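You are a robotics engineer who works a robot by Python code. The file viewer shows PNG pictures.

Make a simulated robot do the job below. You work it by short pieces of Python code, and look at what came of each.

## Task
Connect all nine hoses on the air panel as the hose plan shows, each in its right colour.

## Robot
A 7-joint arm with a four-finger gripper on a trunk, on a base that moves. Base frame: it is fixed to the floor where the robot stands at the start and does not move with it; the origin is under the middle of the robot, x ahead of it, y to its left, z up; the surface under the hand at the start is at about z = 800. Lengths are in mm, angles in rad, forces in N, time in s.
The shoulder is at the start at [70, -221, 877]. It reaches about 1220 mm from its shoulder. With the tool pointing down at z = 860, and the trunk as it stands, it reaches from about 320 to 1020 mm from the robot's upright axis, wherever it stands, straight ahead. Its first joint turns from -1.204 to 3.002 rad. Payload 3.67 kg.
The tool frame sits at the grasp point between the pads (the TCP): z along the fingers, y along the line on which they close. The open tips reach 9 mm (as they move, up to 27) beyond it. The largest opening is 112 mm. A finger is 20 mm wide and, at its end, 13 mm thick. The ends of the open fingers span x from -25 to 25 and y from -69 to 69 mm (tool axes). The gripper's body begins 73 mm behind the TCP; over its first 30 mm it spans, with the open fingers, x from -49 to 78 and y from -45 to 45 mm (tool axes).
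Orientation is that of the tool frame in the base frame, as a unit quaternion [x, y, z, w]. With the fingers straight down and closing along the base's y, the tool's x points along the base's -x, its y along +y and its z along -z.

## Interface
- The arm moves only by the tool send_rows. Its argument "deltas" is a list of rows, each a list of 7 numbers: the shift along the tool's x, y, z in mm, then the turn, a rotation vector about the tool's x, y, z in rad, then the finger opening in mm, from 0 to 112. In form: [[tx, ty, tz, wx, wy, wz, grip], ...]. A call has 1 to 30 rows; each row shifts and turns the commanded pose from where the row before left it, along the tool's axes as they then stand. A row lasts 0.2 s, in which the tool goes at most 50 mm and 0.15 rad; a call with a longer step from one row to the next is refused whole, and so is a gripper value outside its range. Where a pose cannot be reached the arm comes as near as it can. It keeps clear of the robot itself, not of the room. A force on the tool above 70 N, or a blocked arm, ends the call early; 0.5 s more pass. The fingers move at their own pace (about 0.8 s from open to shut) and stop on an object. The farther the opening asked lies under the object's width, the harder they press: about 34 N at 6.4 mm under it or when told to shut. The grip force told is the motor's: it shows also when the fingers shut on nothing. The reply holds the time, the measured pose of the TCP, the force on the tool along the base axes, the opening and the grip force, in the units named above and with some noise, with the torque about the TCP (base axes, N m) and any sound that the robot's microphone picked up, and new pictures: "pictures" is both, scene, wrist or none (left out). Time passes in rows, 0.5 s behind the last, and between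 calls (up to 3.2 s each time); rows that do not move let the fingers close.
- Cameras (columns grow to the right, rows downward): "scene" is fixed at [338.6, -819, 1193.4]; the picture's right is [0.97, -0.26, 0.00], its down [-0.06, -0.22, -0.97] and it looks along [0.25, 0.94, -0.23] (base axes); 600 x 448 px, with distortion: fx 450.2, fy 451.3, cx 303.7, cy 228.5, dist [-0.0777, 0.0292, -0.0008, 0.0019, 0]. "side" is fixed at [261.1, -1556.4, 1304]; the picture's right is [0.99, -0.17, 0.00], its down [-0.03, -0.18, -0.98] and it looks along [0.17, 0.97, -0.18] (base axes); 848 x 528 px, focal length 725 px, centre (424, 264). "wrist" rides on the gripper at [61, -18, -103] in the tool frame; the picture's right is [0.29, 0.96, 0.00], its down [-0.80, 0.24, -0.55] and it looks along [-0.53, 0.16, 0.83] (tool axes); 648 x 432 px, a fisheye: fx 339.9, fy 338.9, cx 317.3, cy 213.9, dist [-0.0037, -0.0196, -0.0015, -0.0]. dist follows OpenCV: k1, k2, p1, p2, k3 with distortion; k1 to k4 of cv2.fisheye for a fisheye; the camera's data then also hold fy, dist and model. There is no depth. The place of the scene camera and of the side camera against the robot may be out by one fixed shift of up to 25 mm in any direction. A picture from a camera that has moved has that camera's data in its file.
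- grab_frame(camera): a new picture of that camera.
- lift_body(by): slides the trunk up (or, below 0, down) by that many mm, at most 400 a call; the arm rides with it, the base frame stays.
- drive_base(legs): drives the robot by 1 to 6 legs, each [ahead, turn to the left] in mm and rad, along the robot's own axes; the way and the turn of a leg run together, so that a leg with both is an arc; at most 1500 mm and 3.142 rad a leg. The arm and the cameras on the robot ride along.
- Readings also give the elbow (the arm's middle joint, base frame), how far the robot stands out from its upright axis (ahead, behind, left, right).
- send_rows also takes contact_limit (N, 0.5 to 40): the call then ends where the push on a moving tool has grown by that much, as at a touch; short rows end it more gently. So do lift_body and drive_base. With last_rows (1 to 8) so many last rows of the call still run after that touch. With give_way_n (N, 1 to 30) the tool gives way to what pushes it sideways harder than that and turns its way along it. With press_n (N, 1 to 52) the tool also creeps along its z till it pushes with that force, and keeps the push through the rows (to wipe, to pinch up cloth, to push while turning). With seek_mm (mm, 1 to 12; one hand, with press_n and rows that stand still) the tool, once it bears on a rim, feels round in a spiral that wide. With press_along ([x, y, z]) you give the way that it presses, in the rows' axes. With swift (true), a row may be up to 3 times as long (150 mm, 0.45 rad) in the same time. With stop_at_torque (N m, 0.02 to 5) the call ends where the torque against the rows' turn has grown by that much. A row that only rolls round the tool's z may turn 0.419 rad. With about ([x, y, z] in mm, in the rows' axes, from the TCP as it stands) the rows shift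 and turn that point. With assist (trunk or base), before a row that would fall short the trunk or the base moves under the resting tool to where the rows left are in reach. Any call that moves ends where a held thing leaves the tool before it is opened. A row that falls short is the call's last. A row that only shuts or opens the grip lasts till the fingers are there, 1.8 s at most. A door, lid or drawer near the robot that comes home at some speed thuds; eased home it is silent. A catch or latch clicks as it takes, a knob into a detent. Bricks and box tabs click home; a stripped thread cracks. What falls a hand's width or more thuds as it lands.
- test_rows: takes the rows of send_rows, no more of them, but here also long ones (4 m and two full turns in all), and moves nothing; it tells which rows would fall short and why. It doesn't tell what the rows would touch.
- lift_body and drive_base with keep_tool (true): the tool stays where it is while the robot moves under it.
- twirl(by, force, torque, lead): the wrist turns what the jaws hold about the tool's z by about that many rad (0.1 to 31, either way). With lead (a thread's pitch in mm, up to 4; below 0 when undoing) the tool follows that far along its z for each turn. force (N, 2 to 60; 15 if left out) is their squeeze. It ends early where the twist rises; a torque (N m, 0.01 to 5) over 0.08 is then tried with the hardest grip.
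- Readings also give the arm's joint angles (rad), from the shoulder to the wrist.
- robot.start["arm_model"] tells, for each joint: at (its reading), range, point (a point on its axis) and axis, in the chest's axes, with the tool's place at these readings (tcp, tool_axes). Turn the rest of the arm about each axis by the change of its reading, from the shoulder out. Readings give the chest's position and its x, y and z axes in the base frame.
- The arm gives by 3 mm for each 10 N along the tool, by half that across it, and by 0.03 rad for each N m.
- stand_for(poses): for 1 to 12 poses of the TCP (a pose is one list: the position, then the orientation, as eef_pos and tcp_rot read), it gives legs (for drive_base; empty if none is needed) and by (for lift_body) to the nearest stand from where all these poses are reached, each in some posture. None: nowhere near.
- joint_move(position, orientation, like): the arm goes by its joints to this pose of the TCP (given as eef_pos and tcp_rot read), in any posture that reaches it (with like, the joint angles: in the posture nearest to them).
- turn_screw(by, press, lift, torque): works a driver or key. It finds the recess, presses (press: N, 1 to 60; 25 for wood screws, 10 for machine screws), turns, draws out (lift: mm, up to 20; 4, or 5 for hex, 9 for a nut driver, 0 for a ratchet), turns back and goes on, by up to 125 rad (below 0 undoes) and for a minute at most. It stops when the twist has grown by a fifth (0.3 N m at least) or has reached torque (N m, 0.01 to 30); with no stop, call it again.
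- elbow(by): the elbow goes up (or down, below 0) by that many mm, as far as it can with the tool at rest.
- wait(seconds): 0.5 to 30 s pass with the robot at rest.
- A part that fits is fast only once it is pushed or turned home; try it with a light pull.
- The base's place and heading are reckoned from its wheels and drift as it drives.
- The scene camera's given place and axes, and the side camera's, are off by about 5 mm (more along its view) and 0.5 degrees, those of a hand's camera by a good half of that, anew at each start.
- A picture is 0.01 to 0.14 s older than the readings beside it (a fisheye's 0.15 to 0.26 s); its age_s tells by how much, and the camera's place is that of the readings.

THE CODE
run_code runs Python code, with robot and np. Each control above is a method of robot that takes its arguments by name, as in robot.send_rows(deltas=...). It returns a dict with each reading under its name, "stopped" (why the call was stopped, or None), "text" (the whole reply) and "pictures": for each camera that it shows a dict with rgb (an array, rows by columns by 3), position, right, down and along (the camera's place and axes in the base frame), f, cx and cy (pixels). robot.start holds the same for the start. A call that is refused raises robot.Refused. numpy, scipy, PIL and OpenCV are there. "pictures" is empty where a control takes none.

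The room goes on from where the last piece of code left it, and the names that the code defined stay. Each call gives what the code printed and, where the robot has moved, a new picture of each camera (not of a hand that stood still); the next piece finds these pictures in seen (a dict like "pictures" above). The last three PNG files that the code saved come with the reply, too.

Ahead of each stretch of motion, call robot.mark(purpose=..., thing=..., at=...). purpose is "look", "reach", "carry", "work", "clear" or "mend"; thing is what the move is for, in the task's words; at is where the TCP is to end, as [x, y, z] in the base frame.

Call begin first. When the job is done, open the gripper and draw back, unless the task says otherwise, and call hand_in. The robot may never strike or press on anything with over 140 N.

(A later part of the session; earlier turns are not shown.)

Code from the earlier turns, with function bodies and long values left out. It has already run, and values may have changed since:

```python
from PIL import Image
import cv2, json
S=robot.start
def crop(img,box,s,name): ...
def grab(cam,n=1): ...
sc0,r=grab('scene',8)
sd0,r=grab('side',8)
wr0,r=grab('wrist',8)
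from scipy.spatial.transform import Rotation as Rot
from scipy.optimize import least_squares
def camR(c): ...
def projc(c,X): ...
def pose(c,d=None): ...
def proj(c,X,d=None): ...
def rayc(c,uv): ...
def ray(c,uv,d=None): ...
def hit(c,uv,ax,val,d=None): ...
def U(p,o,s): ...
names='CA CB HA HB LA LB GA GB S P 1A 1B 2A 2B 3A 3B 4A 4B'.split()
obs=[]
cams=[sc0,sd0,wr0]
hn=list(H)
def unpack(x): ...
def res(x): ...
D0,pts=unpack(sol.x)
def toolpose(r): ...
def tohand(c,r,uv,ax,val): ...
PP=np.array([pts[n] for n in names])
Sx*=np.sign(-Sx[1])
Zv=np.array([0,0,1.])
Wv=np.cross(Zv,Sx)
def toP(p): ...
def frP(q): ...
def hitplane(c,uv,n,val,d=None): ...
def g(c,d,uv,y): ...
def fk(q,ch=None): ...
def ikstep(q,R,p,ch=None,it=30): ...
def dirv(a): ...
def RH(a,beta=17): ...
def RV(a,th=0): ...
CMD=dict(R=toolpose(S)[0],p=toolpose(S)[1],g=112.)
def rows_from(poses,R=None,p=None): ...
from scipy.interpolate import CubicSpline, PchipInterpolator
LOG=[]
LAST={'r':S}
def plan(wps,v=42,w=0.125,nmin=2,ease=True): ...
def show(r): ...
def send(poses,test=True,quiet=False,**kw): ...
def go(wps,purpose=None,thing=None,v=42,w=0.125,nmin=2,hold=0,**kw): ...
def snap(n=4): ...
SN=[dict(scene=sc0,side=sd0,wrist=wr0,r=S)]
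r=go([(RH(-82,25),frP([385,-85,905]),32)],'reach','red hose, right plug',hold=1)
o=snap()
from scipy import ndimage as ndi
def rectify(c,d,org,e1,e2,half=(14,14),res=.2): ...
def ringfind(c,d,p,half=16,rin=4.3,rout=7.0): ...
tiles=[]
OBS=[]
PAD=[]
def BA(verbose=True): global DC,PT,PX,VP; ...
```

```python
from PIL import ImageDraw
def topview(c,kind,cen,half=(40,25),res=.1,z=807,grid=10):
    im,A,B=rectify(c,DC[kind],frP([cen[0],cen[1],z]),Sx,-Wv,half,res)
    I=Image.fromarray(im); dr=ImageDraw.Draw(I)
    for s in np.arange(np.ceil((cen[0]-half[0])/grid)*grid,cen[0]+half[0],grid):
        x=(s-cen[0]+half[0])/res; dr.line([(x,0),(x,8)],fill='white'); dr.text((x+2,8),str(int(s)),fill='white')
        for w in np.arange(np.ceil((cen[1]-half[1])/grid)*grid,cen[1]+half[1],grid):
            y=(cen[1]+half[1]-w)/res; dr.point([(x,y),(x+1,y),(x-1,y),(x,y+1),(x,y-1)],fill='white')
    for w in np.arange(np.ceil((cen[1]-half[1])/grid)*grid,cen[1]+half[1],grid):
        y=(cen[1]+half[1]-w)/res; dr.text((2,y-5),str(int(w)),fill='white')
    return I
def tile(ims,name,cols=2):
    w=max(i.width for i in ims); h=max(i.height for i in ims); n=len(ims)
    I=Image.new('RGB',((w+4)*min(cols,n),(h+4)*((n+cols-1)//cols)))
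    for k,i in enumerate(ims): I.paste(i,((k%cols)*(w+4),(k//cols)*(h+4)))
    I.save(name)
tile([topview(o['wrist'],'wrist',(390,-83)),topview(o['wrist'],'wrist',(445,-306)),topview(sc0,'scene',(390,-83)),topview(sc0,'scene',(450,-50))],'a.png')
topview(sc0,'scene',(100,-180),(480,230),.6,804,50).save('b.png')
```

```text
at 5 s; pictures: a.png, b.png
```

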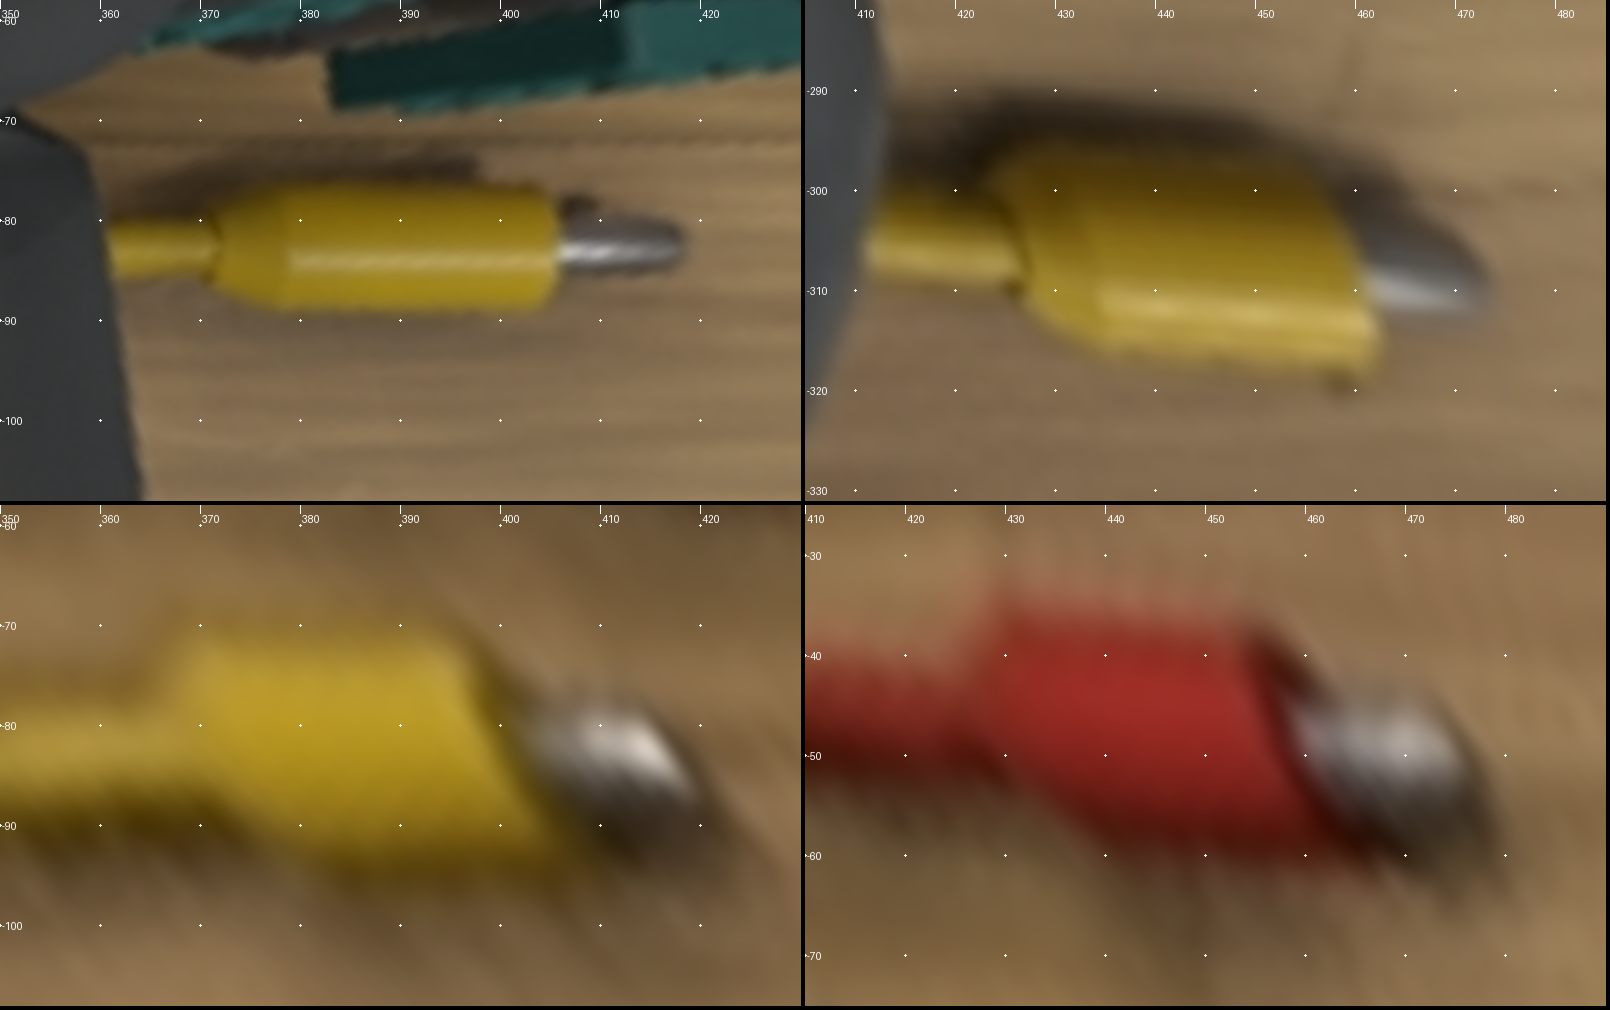

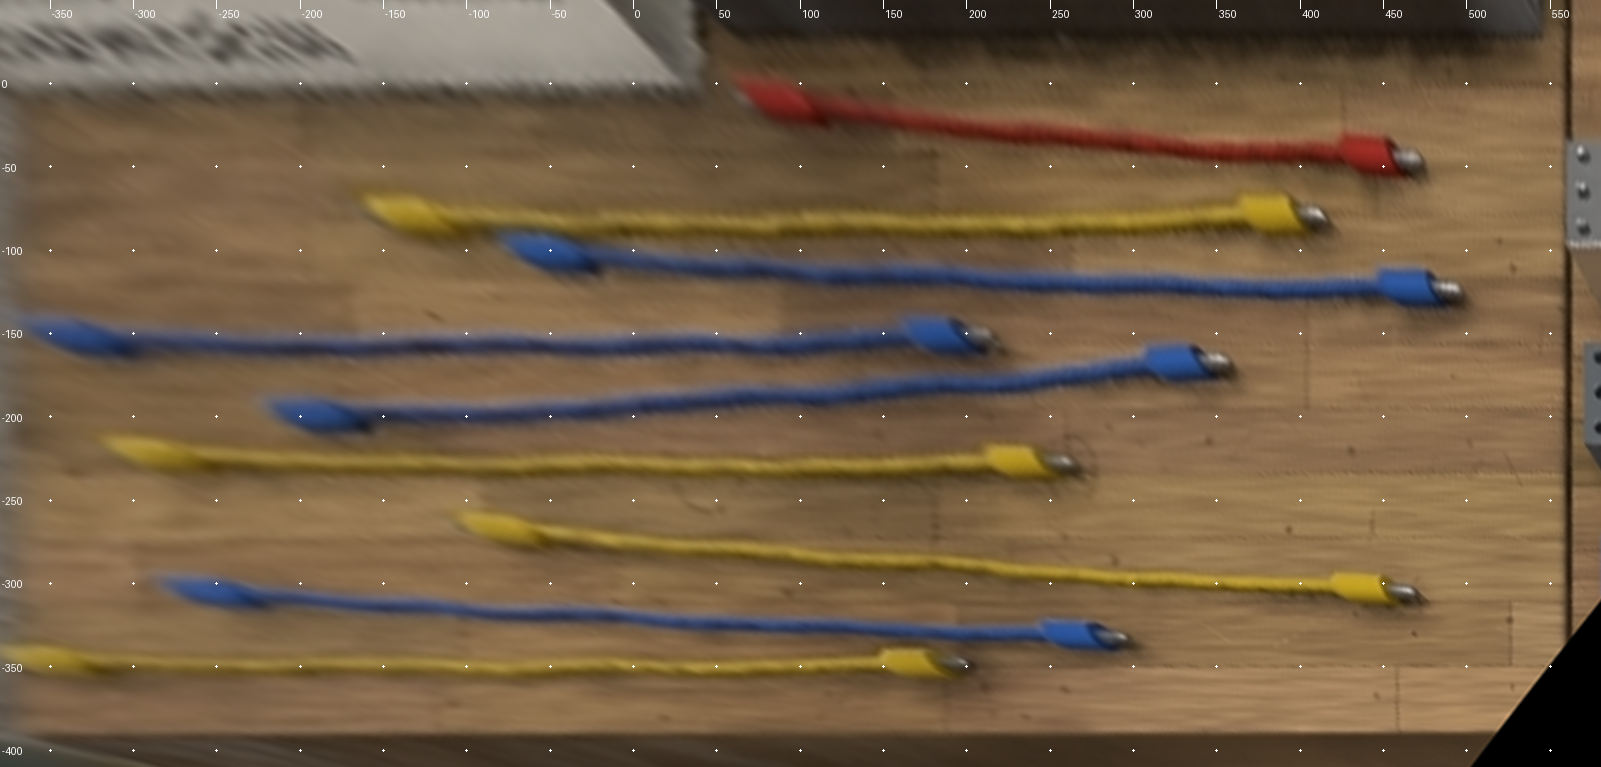

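```python
def sync():
    CMD['R'],CMD['p']=toolpose(LAST['r'])
BETA=16; TIP=26.5; TAB=800.5
def poseH(F,a,h,beta=BETA,back=15.8):
    """F: sleeve front (s,w); lowest pad corner h above table, 'back' behind F"""
    R=RH(a,beta); C=frP([F[0],F[1],TAB+h])-dirv(a)*back
    return R,C-R@np.array([-25,0,TIP])
sync()
R,p=poseH((462,-50),-88,26)
r=go([(R,p,26)],'reach','red hose, right plug',hold=1)
o=snap()
tile([topview(o['wrist'],'wrist',(450,-50)),crop(o['wrist']['rgb'],(230,70,430,270),4,'t.png')],'a.png')
```

```text
P [428.84 -49.44 858.1 ] err [1.2  1.76 0.26] rot mrad [-0. -2.  0.] F [0.29 0.42 0.  ] gap 26.1 0.0 | q [ 2.43  0.05  0.6   1.9  -1.64 -1.69 -0.64] stopped: None
   > joints allow a turn about the tool's z of: [3.665, -2.269]
at 7 s; pictures: scene, wrist, side, t.png, a.png
```

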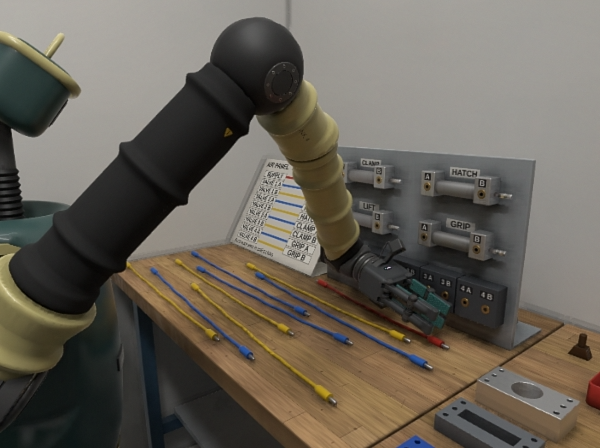

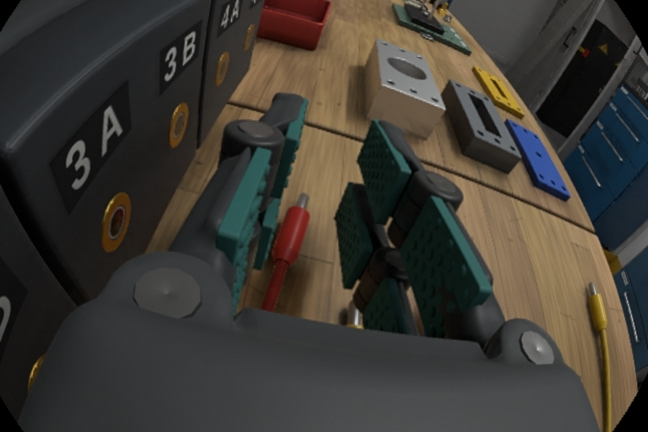

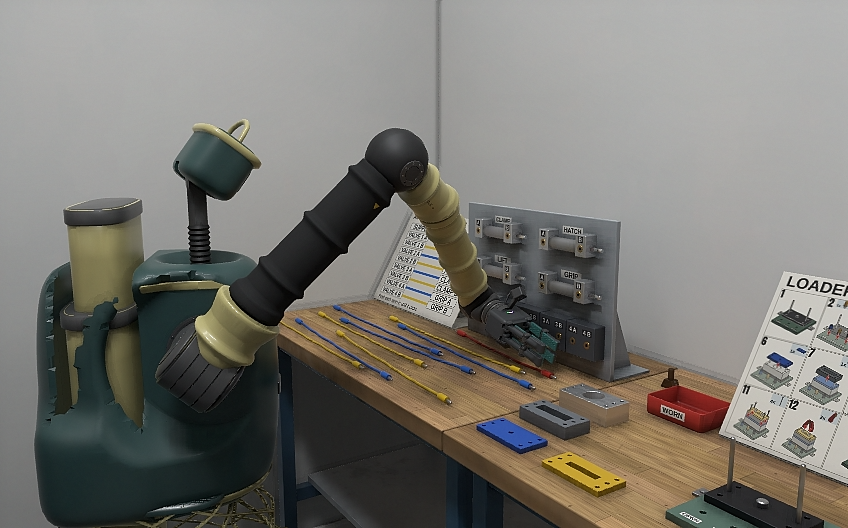

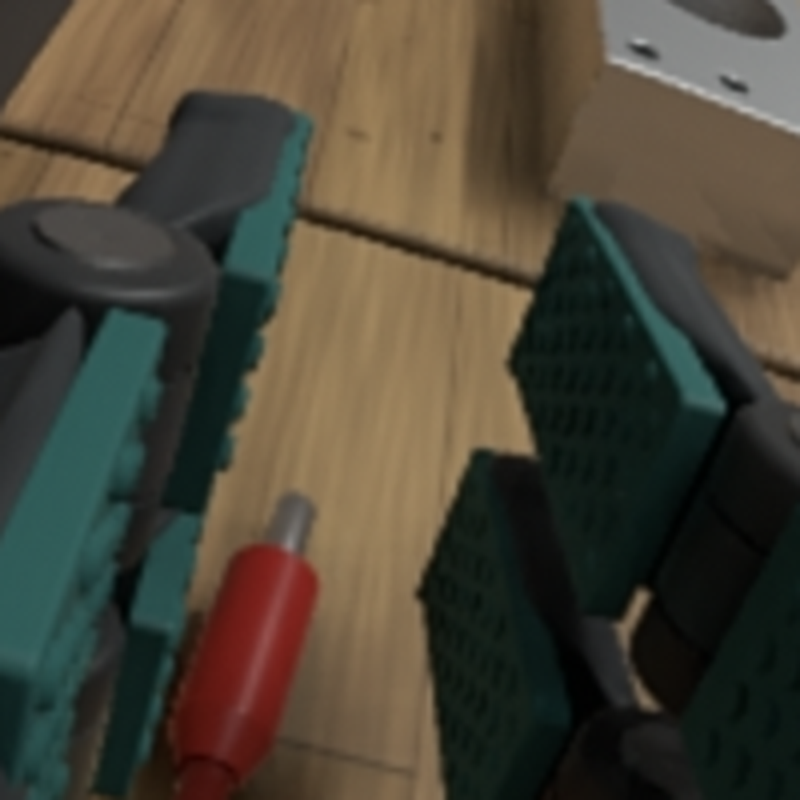

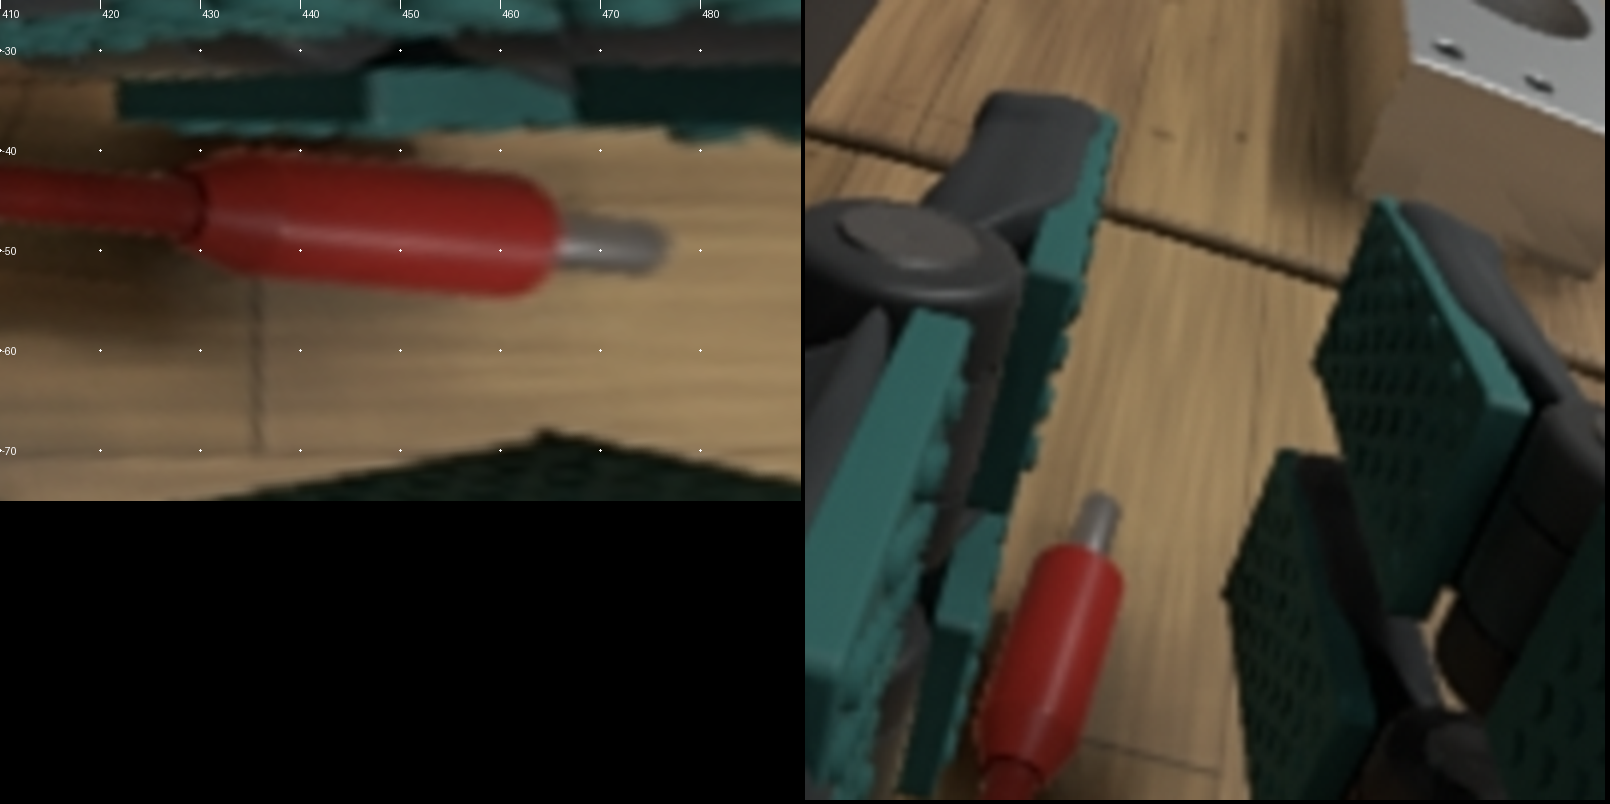

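```python
from scipy.optimize import minimize
def colmask(img,col):
    hsv=cv2.cvtColor(img,cv2.COLOR_RGB2HSV).astype(float); h=hsv[...,0]*2; s=hsv[...,1]/255; v=hsv[...,2]/255
    sg=lambda x:1/(1+np.exp(-np.clip(x,-30,30)))
    if col=='R': m=sg((14-np.minimum(h,360-h))/3)*sg((s-.5)/.04)
    if col=='Y': m=sg((h-40)/1.5)*sg((65-h)/3)*sg((s-.62)/.04)
    if col=='B': m=sg((h-200)/4)*sg((250-h)/4)*sg((s-.42)/.05)
    occ=((h>120)&(h<195)&(s>.15))|((s<.25)&(v<.42))
    return m*(v>.1),occ
ang=np.linspace(0,2*np.pi,32,endpoint=False)
def plugpts(F,a,prof):
    e1=np.cross(a,[0.1,0.2,1]); e1/=np.linalg.norm(e1); e2=np.cross(a,e1)
    return np.vstack([F+a*t+r*(np.outer(np.cos(ang),e1)+np.outer(np.sin(ang),e2)) for t,r in prof])
SLV=[(0,6.3),(-.4,6.5),(-26,6.5),(-33,3.6)]; STEM=[(0,3),(12,3),(15,1.6)]; HOSE=[(-33,2.7),(-50,2.7)]
def hullimg(uv,o_,sc,shape):
    im=np.zeros(shape,np.uint8); q=((uv-o_+.5)*sc-.5)*16
    cv2.fillConvexPoly(im,cv2.convexHull(q.astype(np.int32)),255,cv2.LINE_AA,4); return im.astype(np.float32)/255
def axisv(h,pit=0): return dirv(h)*np.cos(np.radians(pit))+Zv*np.sin(np.radians(pit))
def patch(c,kind,F,a,mar=None,sc=None):
    uv=proj(c,plugpts(F,a,SLV+STEM+[(-42,3)]),DC[kind]); mar=mar or (16 if kind=='wrist' else 8)
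    lo=np.floor(uv.min(0)-mar).astype(int); hi=np.ceil(uv.max(0)+mar).astype(int)
    lo=np.maximum(lo,0); hi=np.minimum(hi,c['rgb'].shape[1::-1]); sc=sc or max(3,int(420/max(hi-lo)))
    return cv2.resize(c['rgb'][lo[1]:hi[1],lo[0]:hi[0]],None,fx=sc,fy=sc,interpolation=cv2.INTER_CUBIC),lo,sc
def overlay(c,kind,F,a,mar=None,sc=None):
    im,lo,sc=patch(c,kind,F,a,mar,sc)
    for prof in (SLV,STEM):
        q=((proj(c,plugpts(F,a,prof),DC[kind])-lo+.5)*sc-.5)*16
        cv2.polylines(im,[cv2.convexHull(q.astype(np.int32))],True,(0,255,0),1,cv2.LINE_AA,4)
    return Image.fromarray(im)
def fitplug(views,col,x0,par,steps):
    F,a=par(x0); D=[]
    for c,kind in views:
        im,lo,sc=patch(c,kind,F,a); m,occ=colmask(im,col); D.append((c,kind,lo,sc,m,1-occ*(m<.3)))
    def cost(x):
        F,a=par(x0+x*steps); t=0
        for c,kind,lo,sc,m,wt in D:
            M=np.maximum(hullimg(proj(c,plugpts(F,a,SLV),DC[kind]),lo,sc,m.shape),hullimg(proj(c,plugpts(F,a,HOSE),DC[kind]),lo,sc,m.shape))
            t+=(M*(1-2*m)*wt).sum()/sc**2
        return t
    n=len(x0); x=np.zeros(n)
    for k in (1,.4):
        x=minimize(cost,x,method='Nelder-Mead',options=dict(initial_simplex=x+np.vstack([np.zeros(n),np.eye(n)*k]),xatol=.02,fatol=.05)).x
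    return x0+x*steps
def fittable(o,col,s,w,h,kinds=('wrist',),z=None):
    par=lambda x:(frP([x[0],x[1],TAB+6.5 if z is None else z]),axisv(x[2]))
    x=fitplug([(o[k],k) for k in kinds],col,np.array([s,w,h],float),par,np.array([3,3,5.]))
    print('plug',x); return x,[overlay(o[k],k,*par(x)) for k in ('wrist','scene','side') if k in kinds or k!='wrist']
x,ims=fittable(o,'R',461,-48.5,-94); tile(ims,'a.png',3)
def gripF(x,a,cen=20):
    c_=frP([x[0],x[1],0])-dirv(x[2])*cen; return toP(c_+dirv(a)*cen)[:2]
sync(); Fg=gripF(x,-88); print(Fg)
R,p=poseH(Fg,-88,4); r=go([(R,p,26)],hold=1)
```

```text
plug [459.81 -48.32 -94.8 ]
[459.87 -45.95]
P [426.55 -46.63 835.2 ] err [ 1.04  0.53 -0.64] rot mrad [-0. -2.  0.] F [-0.55 -0.53  0.1 ] gap 26.1 0.0 | q [ 2.4   0.04  0.6   1.9  -1.65 -1.69 -0.6 ] stopped: None
   > joints allow a turn about the tool's z of: [3.665, -2.269]
at 8 s; pictures: scene, wrist, side, a.png
```

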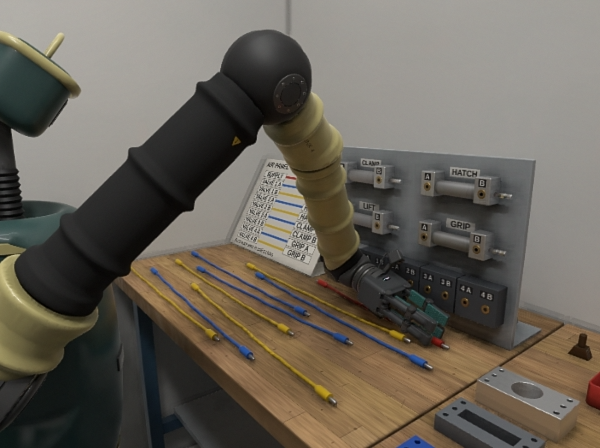

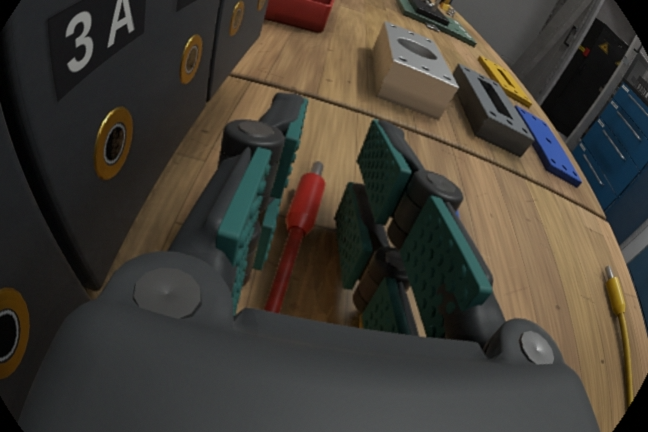

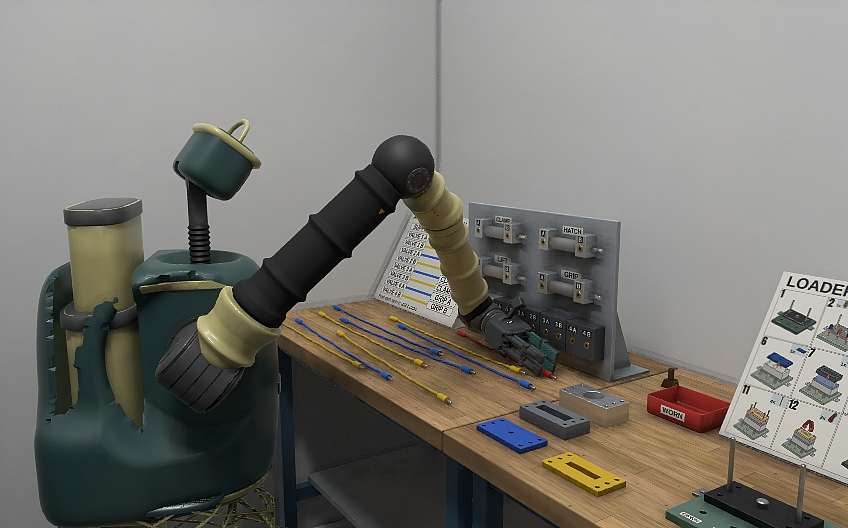

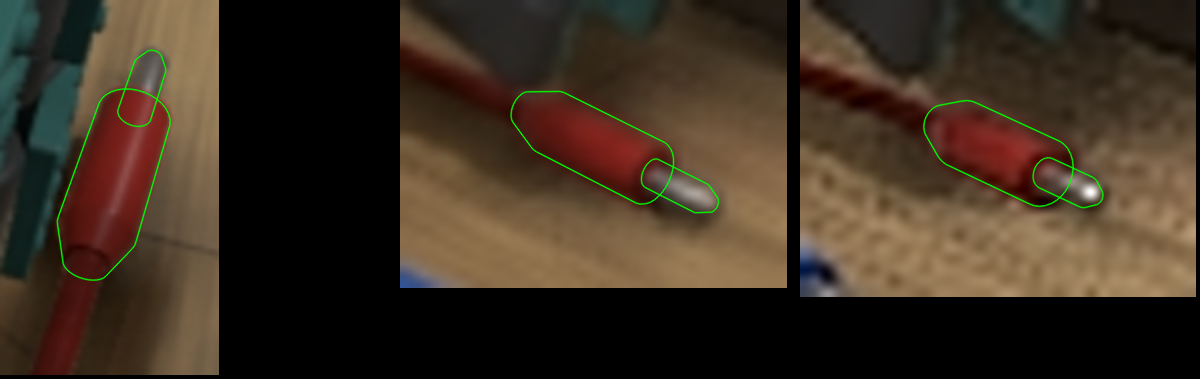

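```python
Rt,pt=toolpose(S); Rc,tc=pose(S['pictures']['wrist']); HE_R=Rt.T@Rc; HE_t=Rt.T@(tc-pt)
def tool_from_cam(c):
    Rc,tc=pose(c); R=Rc@HE_R.T; return R,tc-R@HE_t
for o_ in SN: print(toP(tool_from_cam(o_['wrist'])[1]),toP(o_['r']['eef_pos']))
o=snap(); print(toP(tool_from_cam(o['wrist'])[1]),toP(LAST['r']['eef_pos']))
x,ims=fittable(o,'R',460,-48.5,-94)
def corner(r=None):
    R,p=toolpose(r or LAST['r']); return toP(p+R@np.array([-25,0,TIP]))
print('corner',corner())
poses=[(CMD['R'],CMD['p']-Zv*1.0*k-Sx*min(k,2)*.4,26) for k in range(1,8)]
robot.mark(purpose='reach',thing='red hose, right plug',at=list(poses[3][1]))
r=send(poses,contact_limit=2.5); print('corner',corner())
```

```text
[ 107.89 -146.66 1269.6 ] [ 107.89 -146.66 1269.6 ]
[380.75 -85.75 903.36] [381.95 -87.57 903.9 ]
[427.87 -49.24 857.29] [428.84 -49.44 858.1 ]
[426.67 -47.58 834.47] [426.55 -46.63 835.2 ]
plug [460.8  -47.96 -94.84]
corner [445.18 -45.98 803.9 ]
P [425.06 -47.84 831.2 ] err [0. 0. 0.] rot mrad [0. 0. 0.] F [ 0.47 -0.42  0.9 ] gap 26.1 0.4 | q [ 2.39  0.03  0.59  1.9  -1.64 -1.69 -0.6 ] stopped: stopped in row 6: the force on the tool changed by as much as was asked; the commanded pose now lies on the row's line, as far along as the tool got
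   > joints allow a turn about the tool's z of: [3.665, -2.269]
   > stopped in row 6: the force on the tool changed by as much as was asked; the commanded pose now lies on the row's line, as far along as the tool got
corner [443.69 -47.2  799.9 ]
at 10 s; pictures: scene, wrist, side
```

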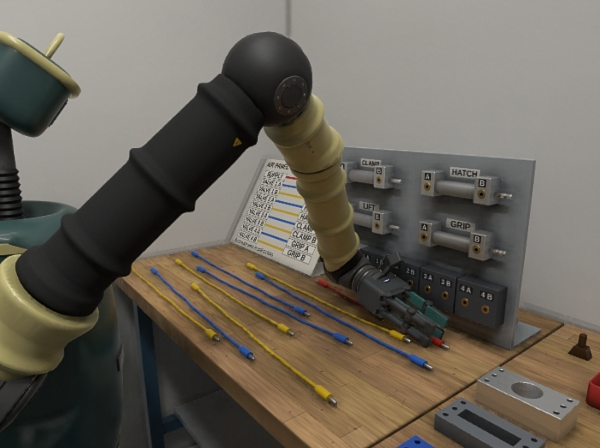

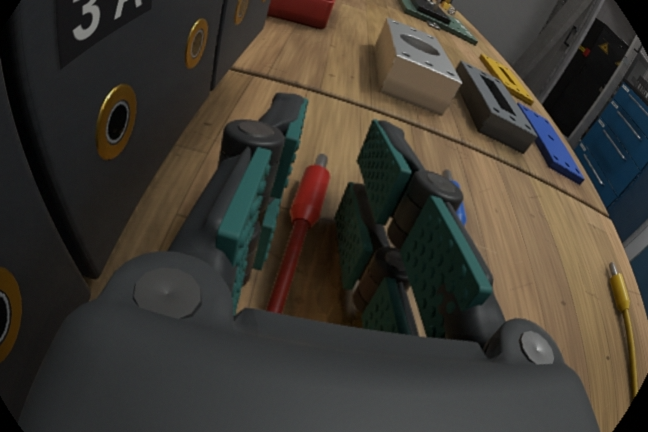

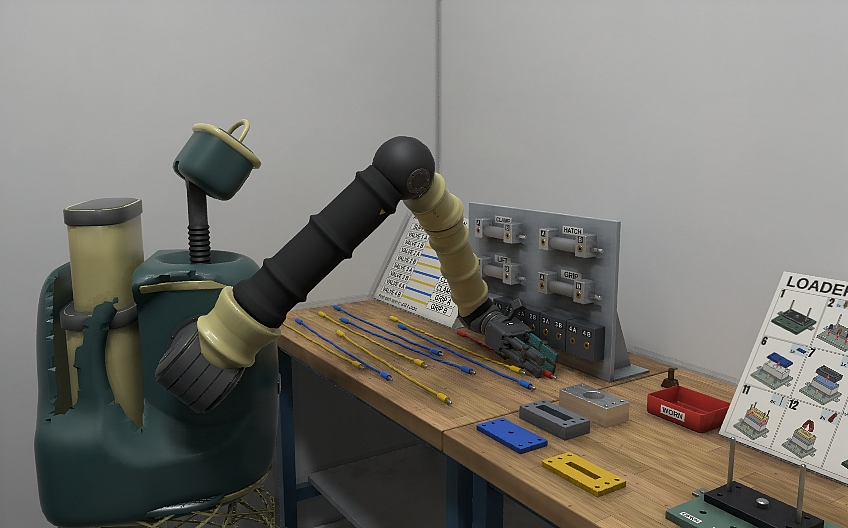

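```python
L=[]
for i in range(6):
    rr=robot.grab_frame(camera='wrist'); c=rr['pictures']['wrist']; R,p=tool_from_cam(c); L.append(toP(p)); print(toP(p),c['position'],c['along']*100,c['age_s'],list(rr.keys()))
c=seen['wrist']; print('seen',toP(tool_from_cam(c)[1]))
for r_ in LOG: print(toP(r_['eef_pos']),toP(fk(np.array(r_['joint angles']))[1]),r_['clock'])
```

```text
[426.01 -47.05 830.4 ] [726.4 -65.7 917.4] [ 13.14 -66.23 -73.76] 0.224 ['stopped', 'text', 'taken', 'pictures']
[426.01 -47.05 830.4 ] [726.4 -65.7 917.4] [ 13.14 -66.23 -73.76] 0.224 ['stopped', 'text', 'taken', 'pictures']
[426.01 -47.05 830.4 ] [726.4 -65.7 917.4] [ 13.14 -66.23 -73.76] 0.224 ['stopped', 'text', 'taken', 'pictures']
[426.01 -47.05 830.4 ] [726.4 -65.7 917.4] [ 13.14 -66.23 -73.76] 0.224 ['stopped', 'text', 'taken', 'pictures']
[426.01 -47.05 830.4 ] [726.4 -65.7 917.4] [ 13.14 -66.23 -73.76] 0.224 ['stopped', 'text', 'taken', 'pictures']
[426.01 -47.05 830.4 ] [726.4 -65.7 917.4] [ 13.14 -66.23 -73.76] 0.224 ['stopped', 'text', 'taken', 'pictures']
seen [426.01 -47.05 830.4 ]
[381.95 -87.57 903.9 ] [381.51 -85.67 904.51] 5.2
[428.84 -49.44 858.1 ] [428.23 -48.62 858.95] 7.1
[426.55 -46.63 835.2 ] [425.5  -47.37 835.53] 8.2
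[425.06 -47.84 831.2 ] [424.66 -46.86 832.3 ] 9.9
at 10 s; pictures: none, as the robot has not moved
```

```python
o=snap(); x,ims=fittable(o,'R',460,-48.5,-94); XG=x.copy(); OG=o
R,p=tool_from_cam(o['wrist']); print('F in tool',R.T@(frP([x[0],x[1],TAB+6.5])-p))
robot.mark(purpose='reach',thing='red hose, right plug',at=list(CMD['p']))
r=send([(CMD['R'],CMD['p']+Zv*.5,14),(CMD['R'],CMD['p']+Zv*.5,0),(CMD['R'],CMD['p']+Zv*.5,0)],pictures='wrist')
print(toP(tool_from_cam(r['pictures']['wrist'])[1]))
o=snap(); print(toP(tool_from_cam(o['wrist'])[1]))
x,ims=fittable(o,'R',460,-47,-88,kinds=('scene','side'))
tile(ims+[crop(o['wrist']['rgb'],(230,70,430,270),3,'t.png')],'a.png',3)
```

```text
plug [461.85 -48.43 -95.01]
F in tool [-12.62   2.66  40.85]
P [424.47 -48.46 831.7 ] err [-0.59 -0.62  0.  ] rot mrad [ 2. -2. -0.] F [0.9  0.59 2.1 ] gap 13.0 33.8 | q [ 2.39  0.03  0.59  1.9  -1.64 -1.69 -0.6 ] stopped: None
   > mean force: [0.27, -0.3, 2.74]
   > joints allow a turn about the tool's z of: [3.665, -2.269]
[425.98 -47.51 831.07]
[425.98 -47.51 831.07]
plug [ 454.17  -49.91 -121.24]
at 11 s; pictures: scene, wrist, side, t.png, a.png
```

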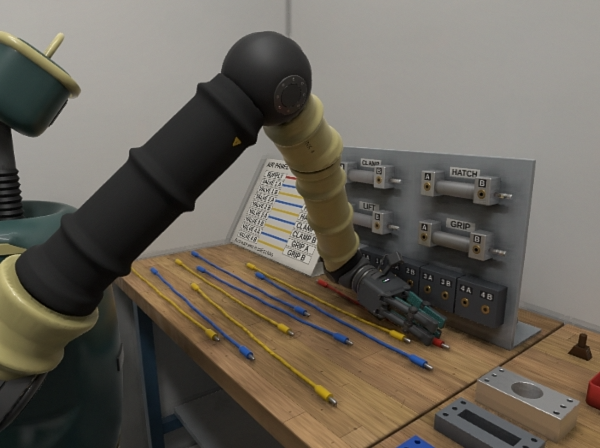

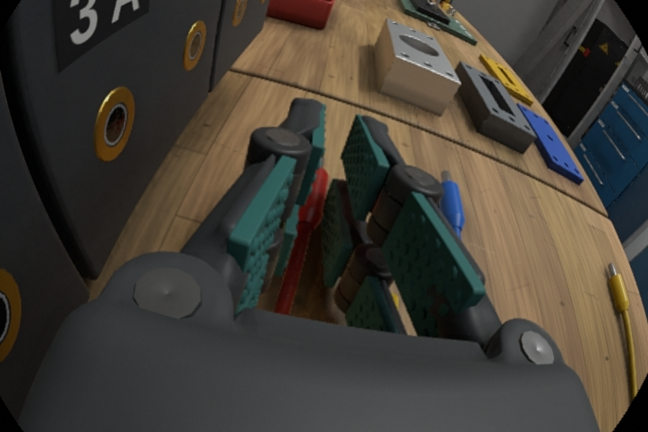

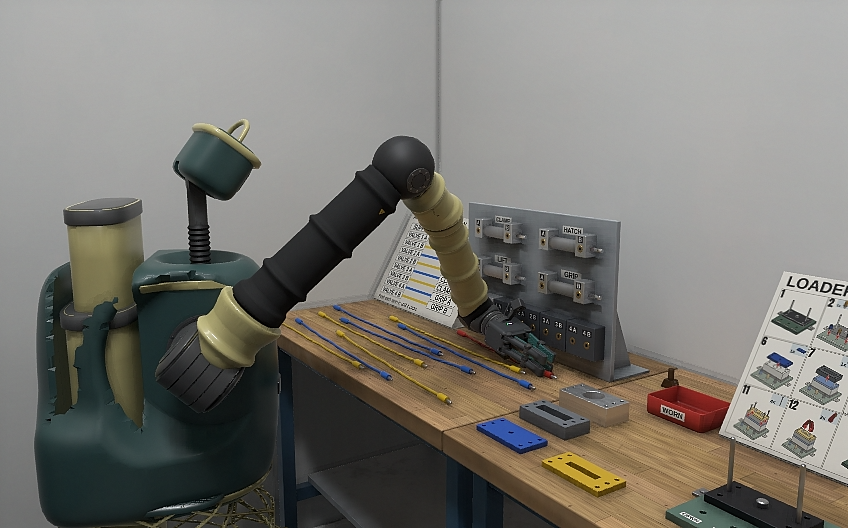

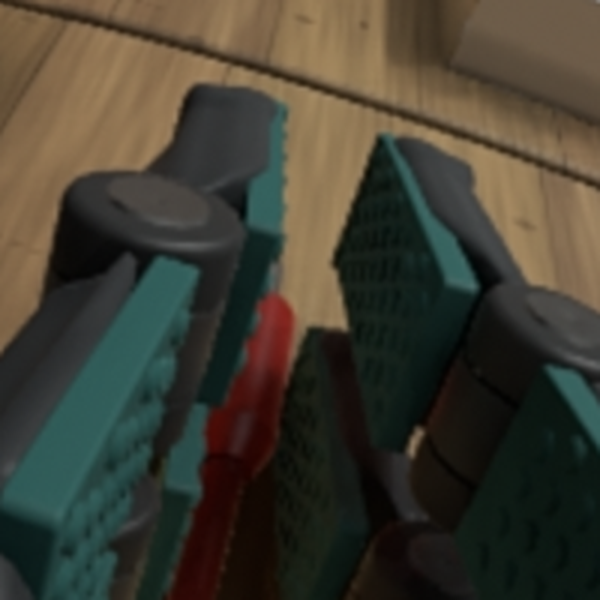

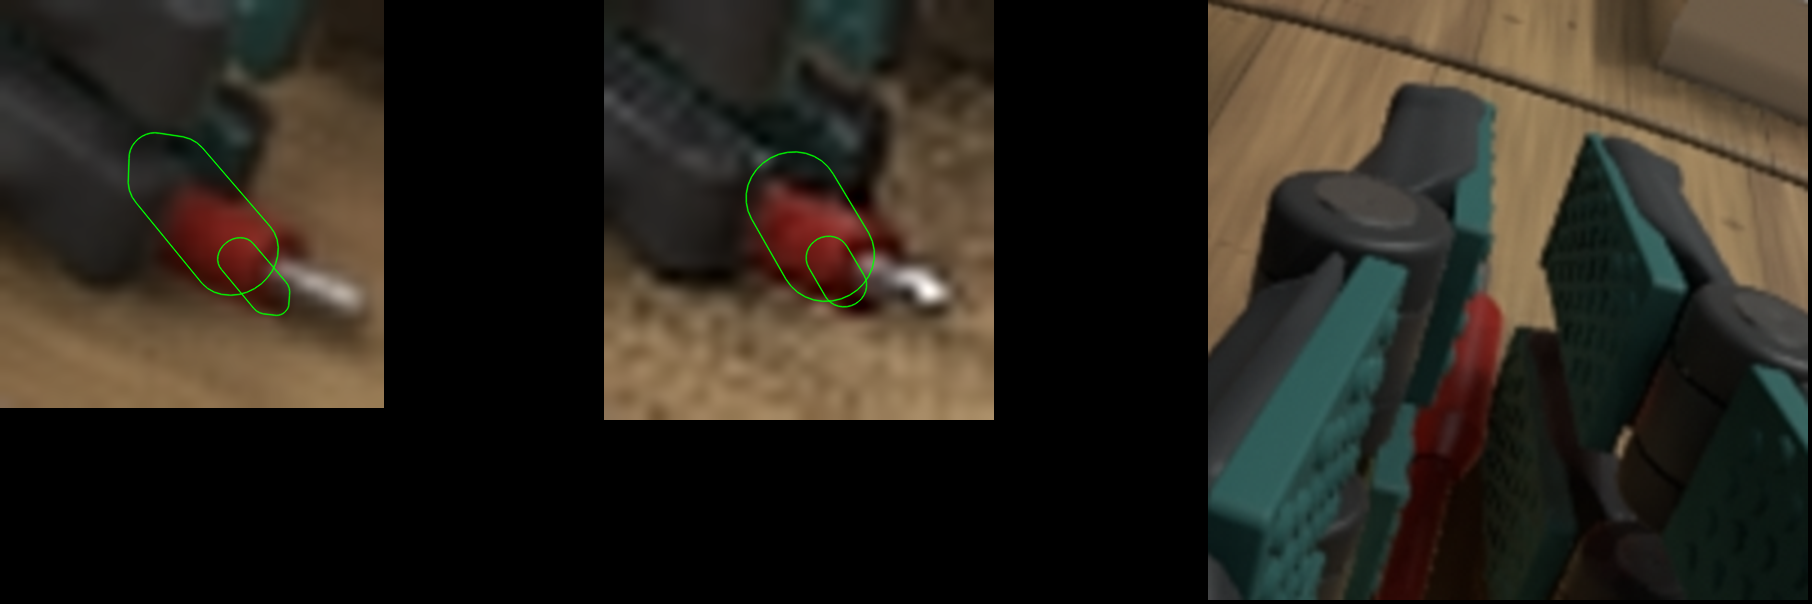

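```python
OH0=o
p0=toP(CMD['p'])
r=go([(RH(-88,16),frP(p0+[0,-6,35]),0),(RH(-72,16),frP([410,-120,1030]),0)],'carry','red hose',v=35)
o=snap()
tile([crop(o['scene']['rgb'],(240,130,520,400),3,'t.png'),crop(o['wrist']['rgb'],(230,70,430,270),3,'t.png')],'a.png',3)
```

```text
P [ 410.89 -119.49 1029.6 ] err [ 0.89  0.51 -0.4 ] rot mrad [-1.  5. -5.] F [ 0.43  0.25 -0.6 ] gap 13.0 33.5 | q [ 2.77  0.24  0.71  2.11 -1.72 -1.59 -0.92] stopped: None
   > joints allow a turn about the tool's z of: [4.014, -2.094]
at 13 s; pictures: scene, wrist, side, t.png, a.png
```

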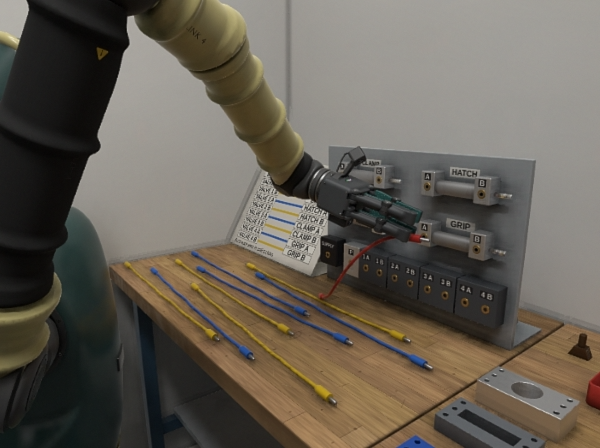

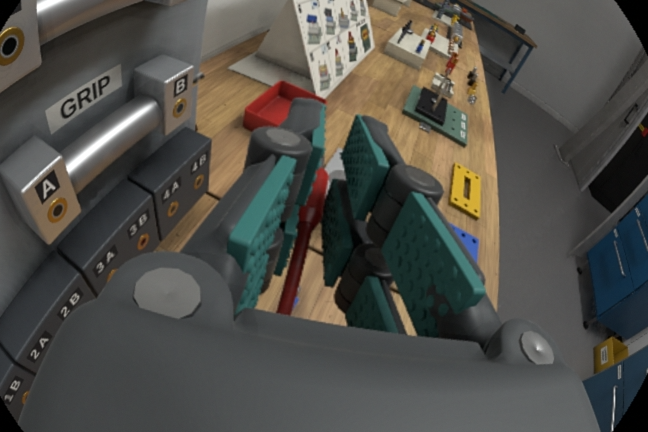

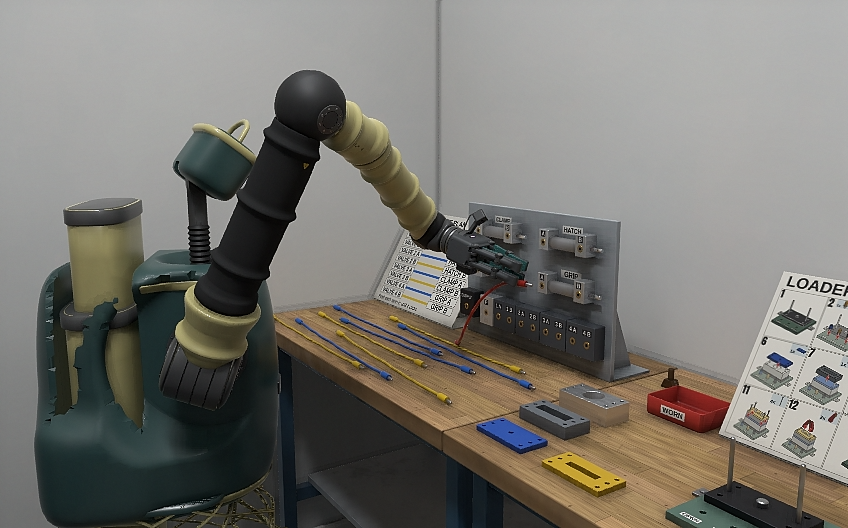

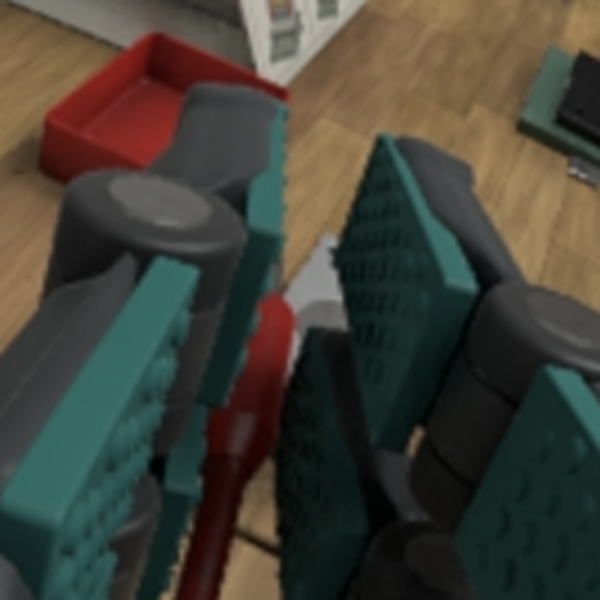

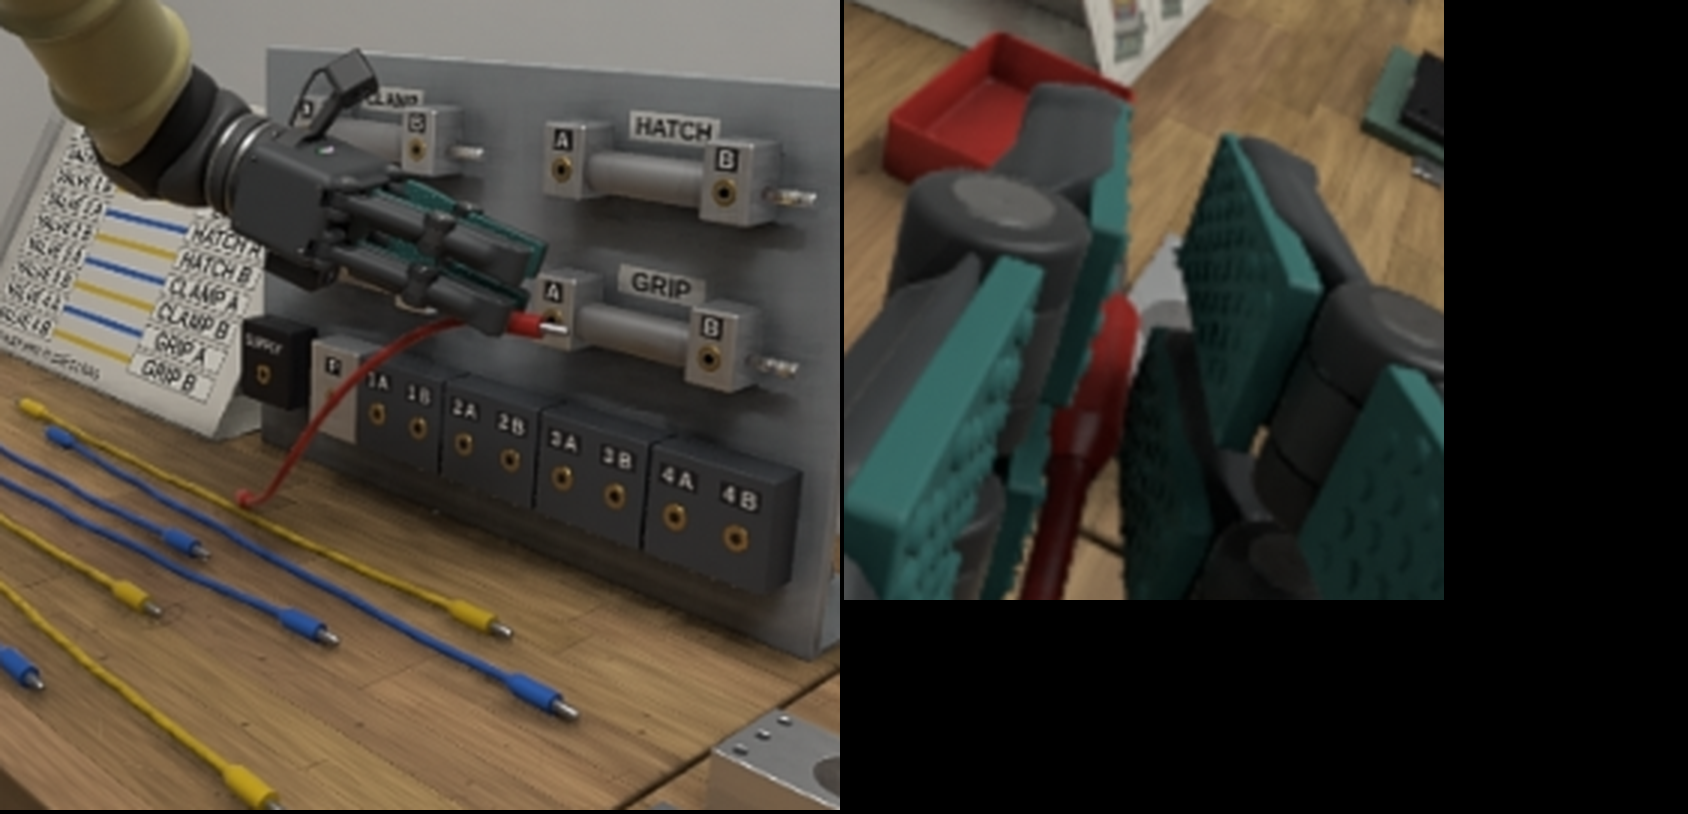

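```python
from scipy.linalg import solve_banded
import time
class Hose:
    # nodes in panel frame, mm; node0 = F of end A, node1 = its sleeve rear; last two likewise for end B
    def __init__(s,X,flex,Lg=100,mp=110,mu=.7):
        n=int(round(flex/27)); s.l=np.r_[33,np.full(n,flex/n),33]; X=np.array(X,float)
        d=np.r_[0,np.cumsum(np.linalg.norm(np.diff(X,axis=0),axis=1))]; t=np.r_[0,np.cumsum(s.l)]*d[-1]/s.l.sum()
        s.x=np.stack([np.interp(t,d,X[:,k]) for k in range(3)],1); s.v=np.zeros_like(s.x)
        s.m=np.full(n+3,flex/n); s.m[[0,-1]]=mp*.6; s.m[[1,-2]]=mp*.4+flex/n/2
        s.EI=9810*Lg**3; s.mu=mu; s.r=np.full(n+3,3.); s.r[[0,1,-2,-1]]=6.5; s.dl=np.full(n+1,flex/n); s.dl[[0,-1]]/=2
    def run(s,T,A=None,B=None,dt=1e-3,damp=5):
        N=int(T/dt); im=1/s.m.copy()
        if A: im[:2]=0
        if B: im[-2:]=0
        for k in range(N):
            x=s.x; e=np.diff(x,axis=0); t=e/np.linalg.norm(e,axis=1)[:,None]
            kb=np.diff(t,axis=0)*(s.EI/s.dl)[:,None]; g=np.zeros_like(t); g[1:]+=kb; g[:-1]-=kb
            g=(g-t*(g*t).sum(1)[:,None])/s.l[:,None]; f=np.zeros_like(x); f[1:]-=g; f[:-1]+=g
            v=s.v*(1-damp*dt)+dt*(f*im[:,None]); v[:,2]-=9810*dt; y=x+dt*v
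            if A: F,a=A((k+1)/N); y[0]=F; y[1]=F-33*a
            if B: F,a=B((k+1)/N); y[-1]=F; y[-2]=F-33*a
            acc=np.zeros(len(x)); fr=np.zeros((len(x),2))
            for it in range(2):
                e=np.diff(y,axis=0); L=np.linalg.norm(e,axis=1); t=e/L[:,None]
                off=-im[1:-1]*(t[1:]*t[:-1]).sum(1); ab=np.array([np.r_[0,off],im[1:]+im[:-1]+1e-9,np.r_[off,0]])
                c=L-s.l; c[(im[1:]+im[:-1])==0]=0
                lam=solve_banded((1,1),ab,c,check_finite=False)[:,None]*t; y[:-1]+=lam*im[:-1,None]; y[1:]-=lam*im[1:,None]
                pen=np.maximum(800.5+s.r-y[:,2],0)*(y[:,1]>-390)*(im>0); y[:,2]+=pen; acc+=pen
                dx=y[:,:2]-x[:,:2]+fr; nd=np.linalg.norm(dx,axis=1)+1e-12; new=dx*np.minimum(1,s.mu*acc/nd)[:,None]; y[:,:2]-=new-fr; fr=new
            s.v=(y-x)/dt; s.x=y
        return s
BP=np.array([Sx,Wv,Zv])
HAND=dict(F=np.array([-13.1,0,41.0]),a=np.array([np.sin(np.radians(16)),0,np.cos(np.radians(16))]))
def plugP(R,p): return toP(p+R@HAND['F']),BP@(R@HAND['a'])
def follow(poses):
    Q=[plugP(CMD['R'],CMD['p'])]+[plugP(R,p) for R,p,g in poses]; Fs=np.array([q[0] for q in Q]); As=np.array([q[1] for q in Q]); n=len(Q)-1
    def f(u):
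        t=min(u*n,n-1e-9); i=int(t); k=t-i; a=As[i]*(1-k)+As[i+1]*k; return Fs[i]*(1-k)+Fs[i+1]*k,a/np.linalg.norm(a)
    return f,n*.2
def drawh(c,kind,Xs,box,s):
    I=crop(c['rgb'],box,s,'t.png'); d=ImageDraw.Draw(I)
    for X,col in Xs:
        uv=(proj(c,frP(X),DC[kind])+.5-box[:2])*s
        for u in uv: d.ellipse([u[0]-2,u[1]-2,u[0]+2,u[1]+2],fill=col)
    return I
cur=dict(CMD); R1,p1=CMD['R'],CMD['p']
CMD.update(R=RH(-88,16),p=frP(p0)); ps=plan([(RH(-88,16),frP(p0+[0,-6,35]),0),(R1,p1,0)],v=35); f,T=follow(ps); CMD.update(cur)
Xs=[]; HS={}
for Lg,mp,col in [(85,80,'cyan'),(105,80,'white'),(125,80,'lime')]:
    t0=time.time(); h=Hose([f(0)[0],[80,-16,807]],321,Lg,mp); h.run(T,A=f); h.run(1,A=lambda u:f(1)); Xs.append((h.x,col)); HS[Lg]=h; print(Lg,h.x[-2:].round(),time.time()-t0)
sc1=grab('scene',4)[0]; sd1=grab('side',4)[0]
tile([drawh(sc1,'scene',Xs,(295,215,445,325),5),drawh(sd1,'side',Xs,(430,265,540,365),6)],'a.png')
```

```text
85 [[192. -49. 811.]
 [163. -33. 807.]] 0.40945982933044434
105 [[179. -53. 818.]
 [153. -36. 807.]] 0.379852294921875
125 [[172. -61. 823.]
 [147. -46. 807.]] 0.3753962516784668
at 13 s; pictures: t.png, a.png
```

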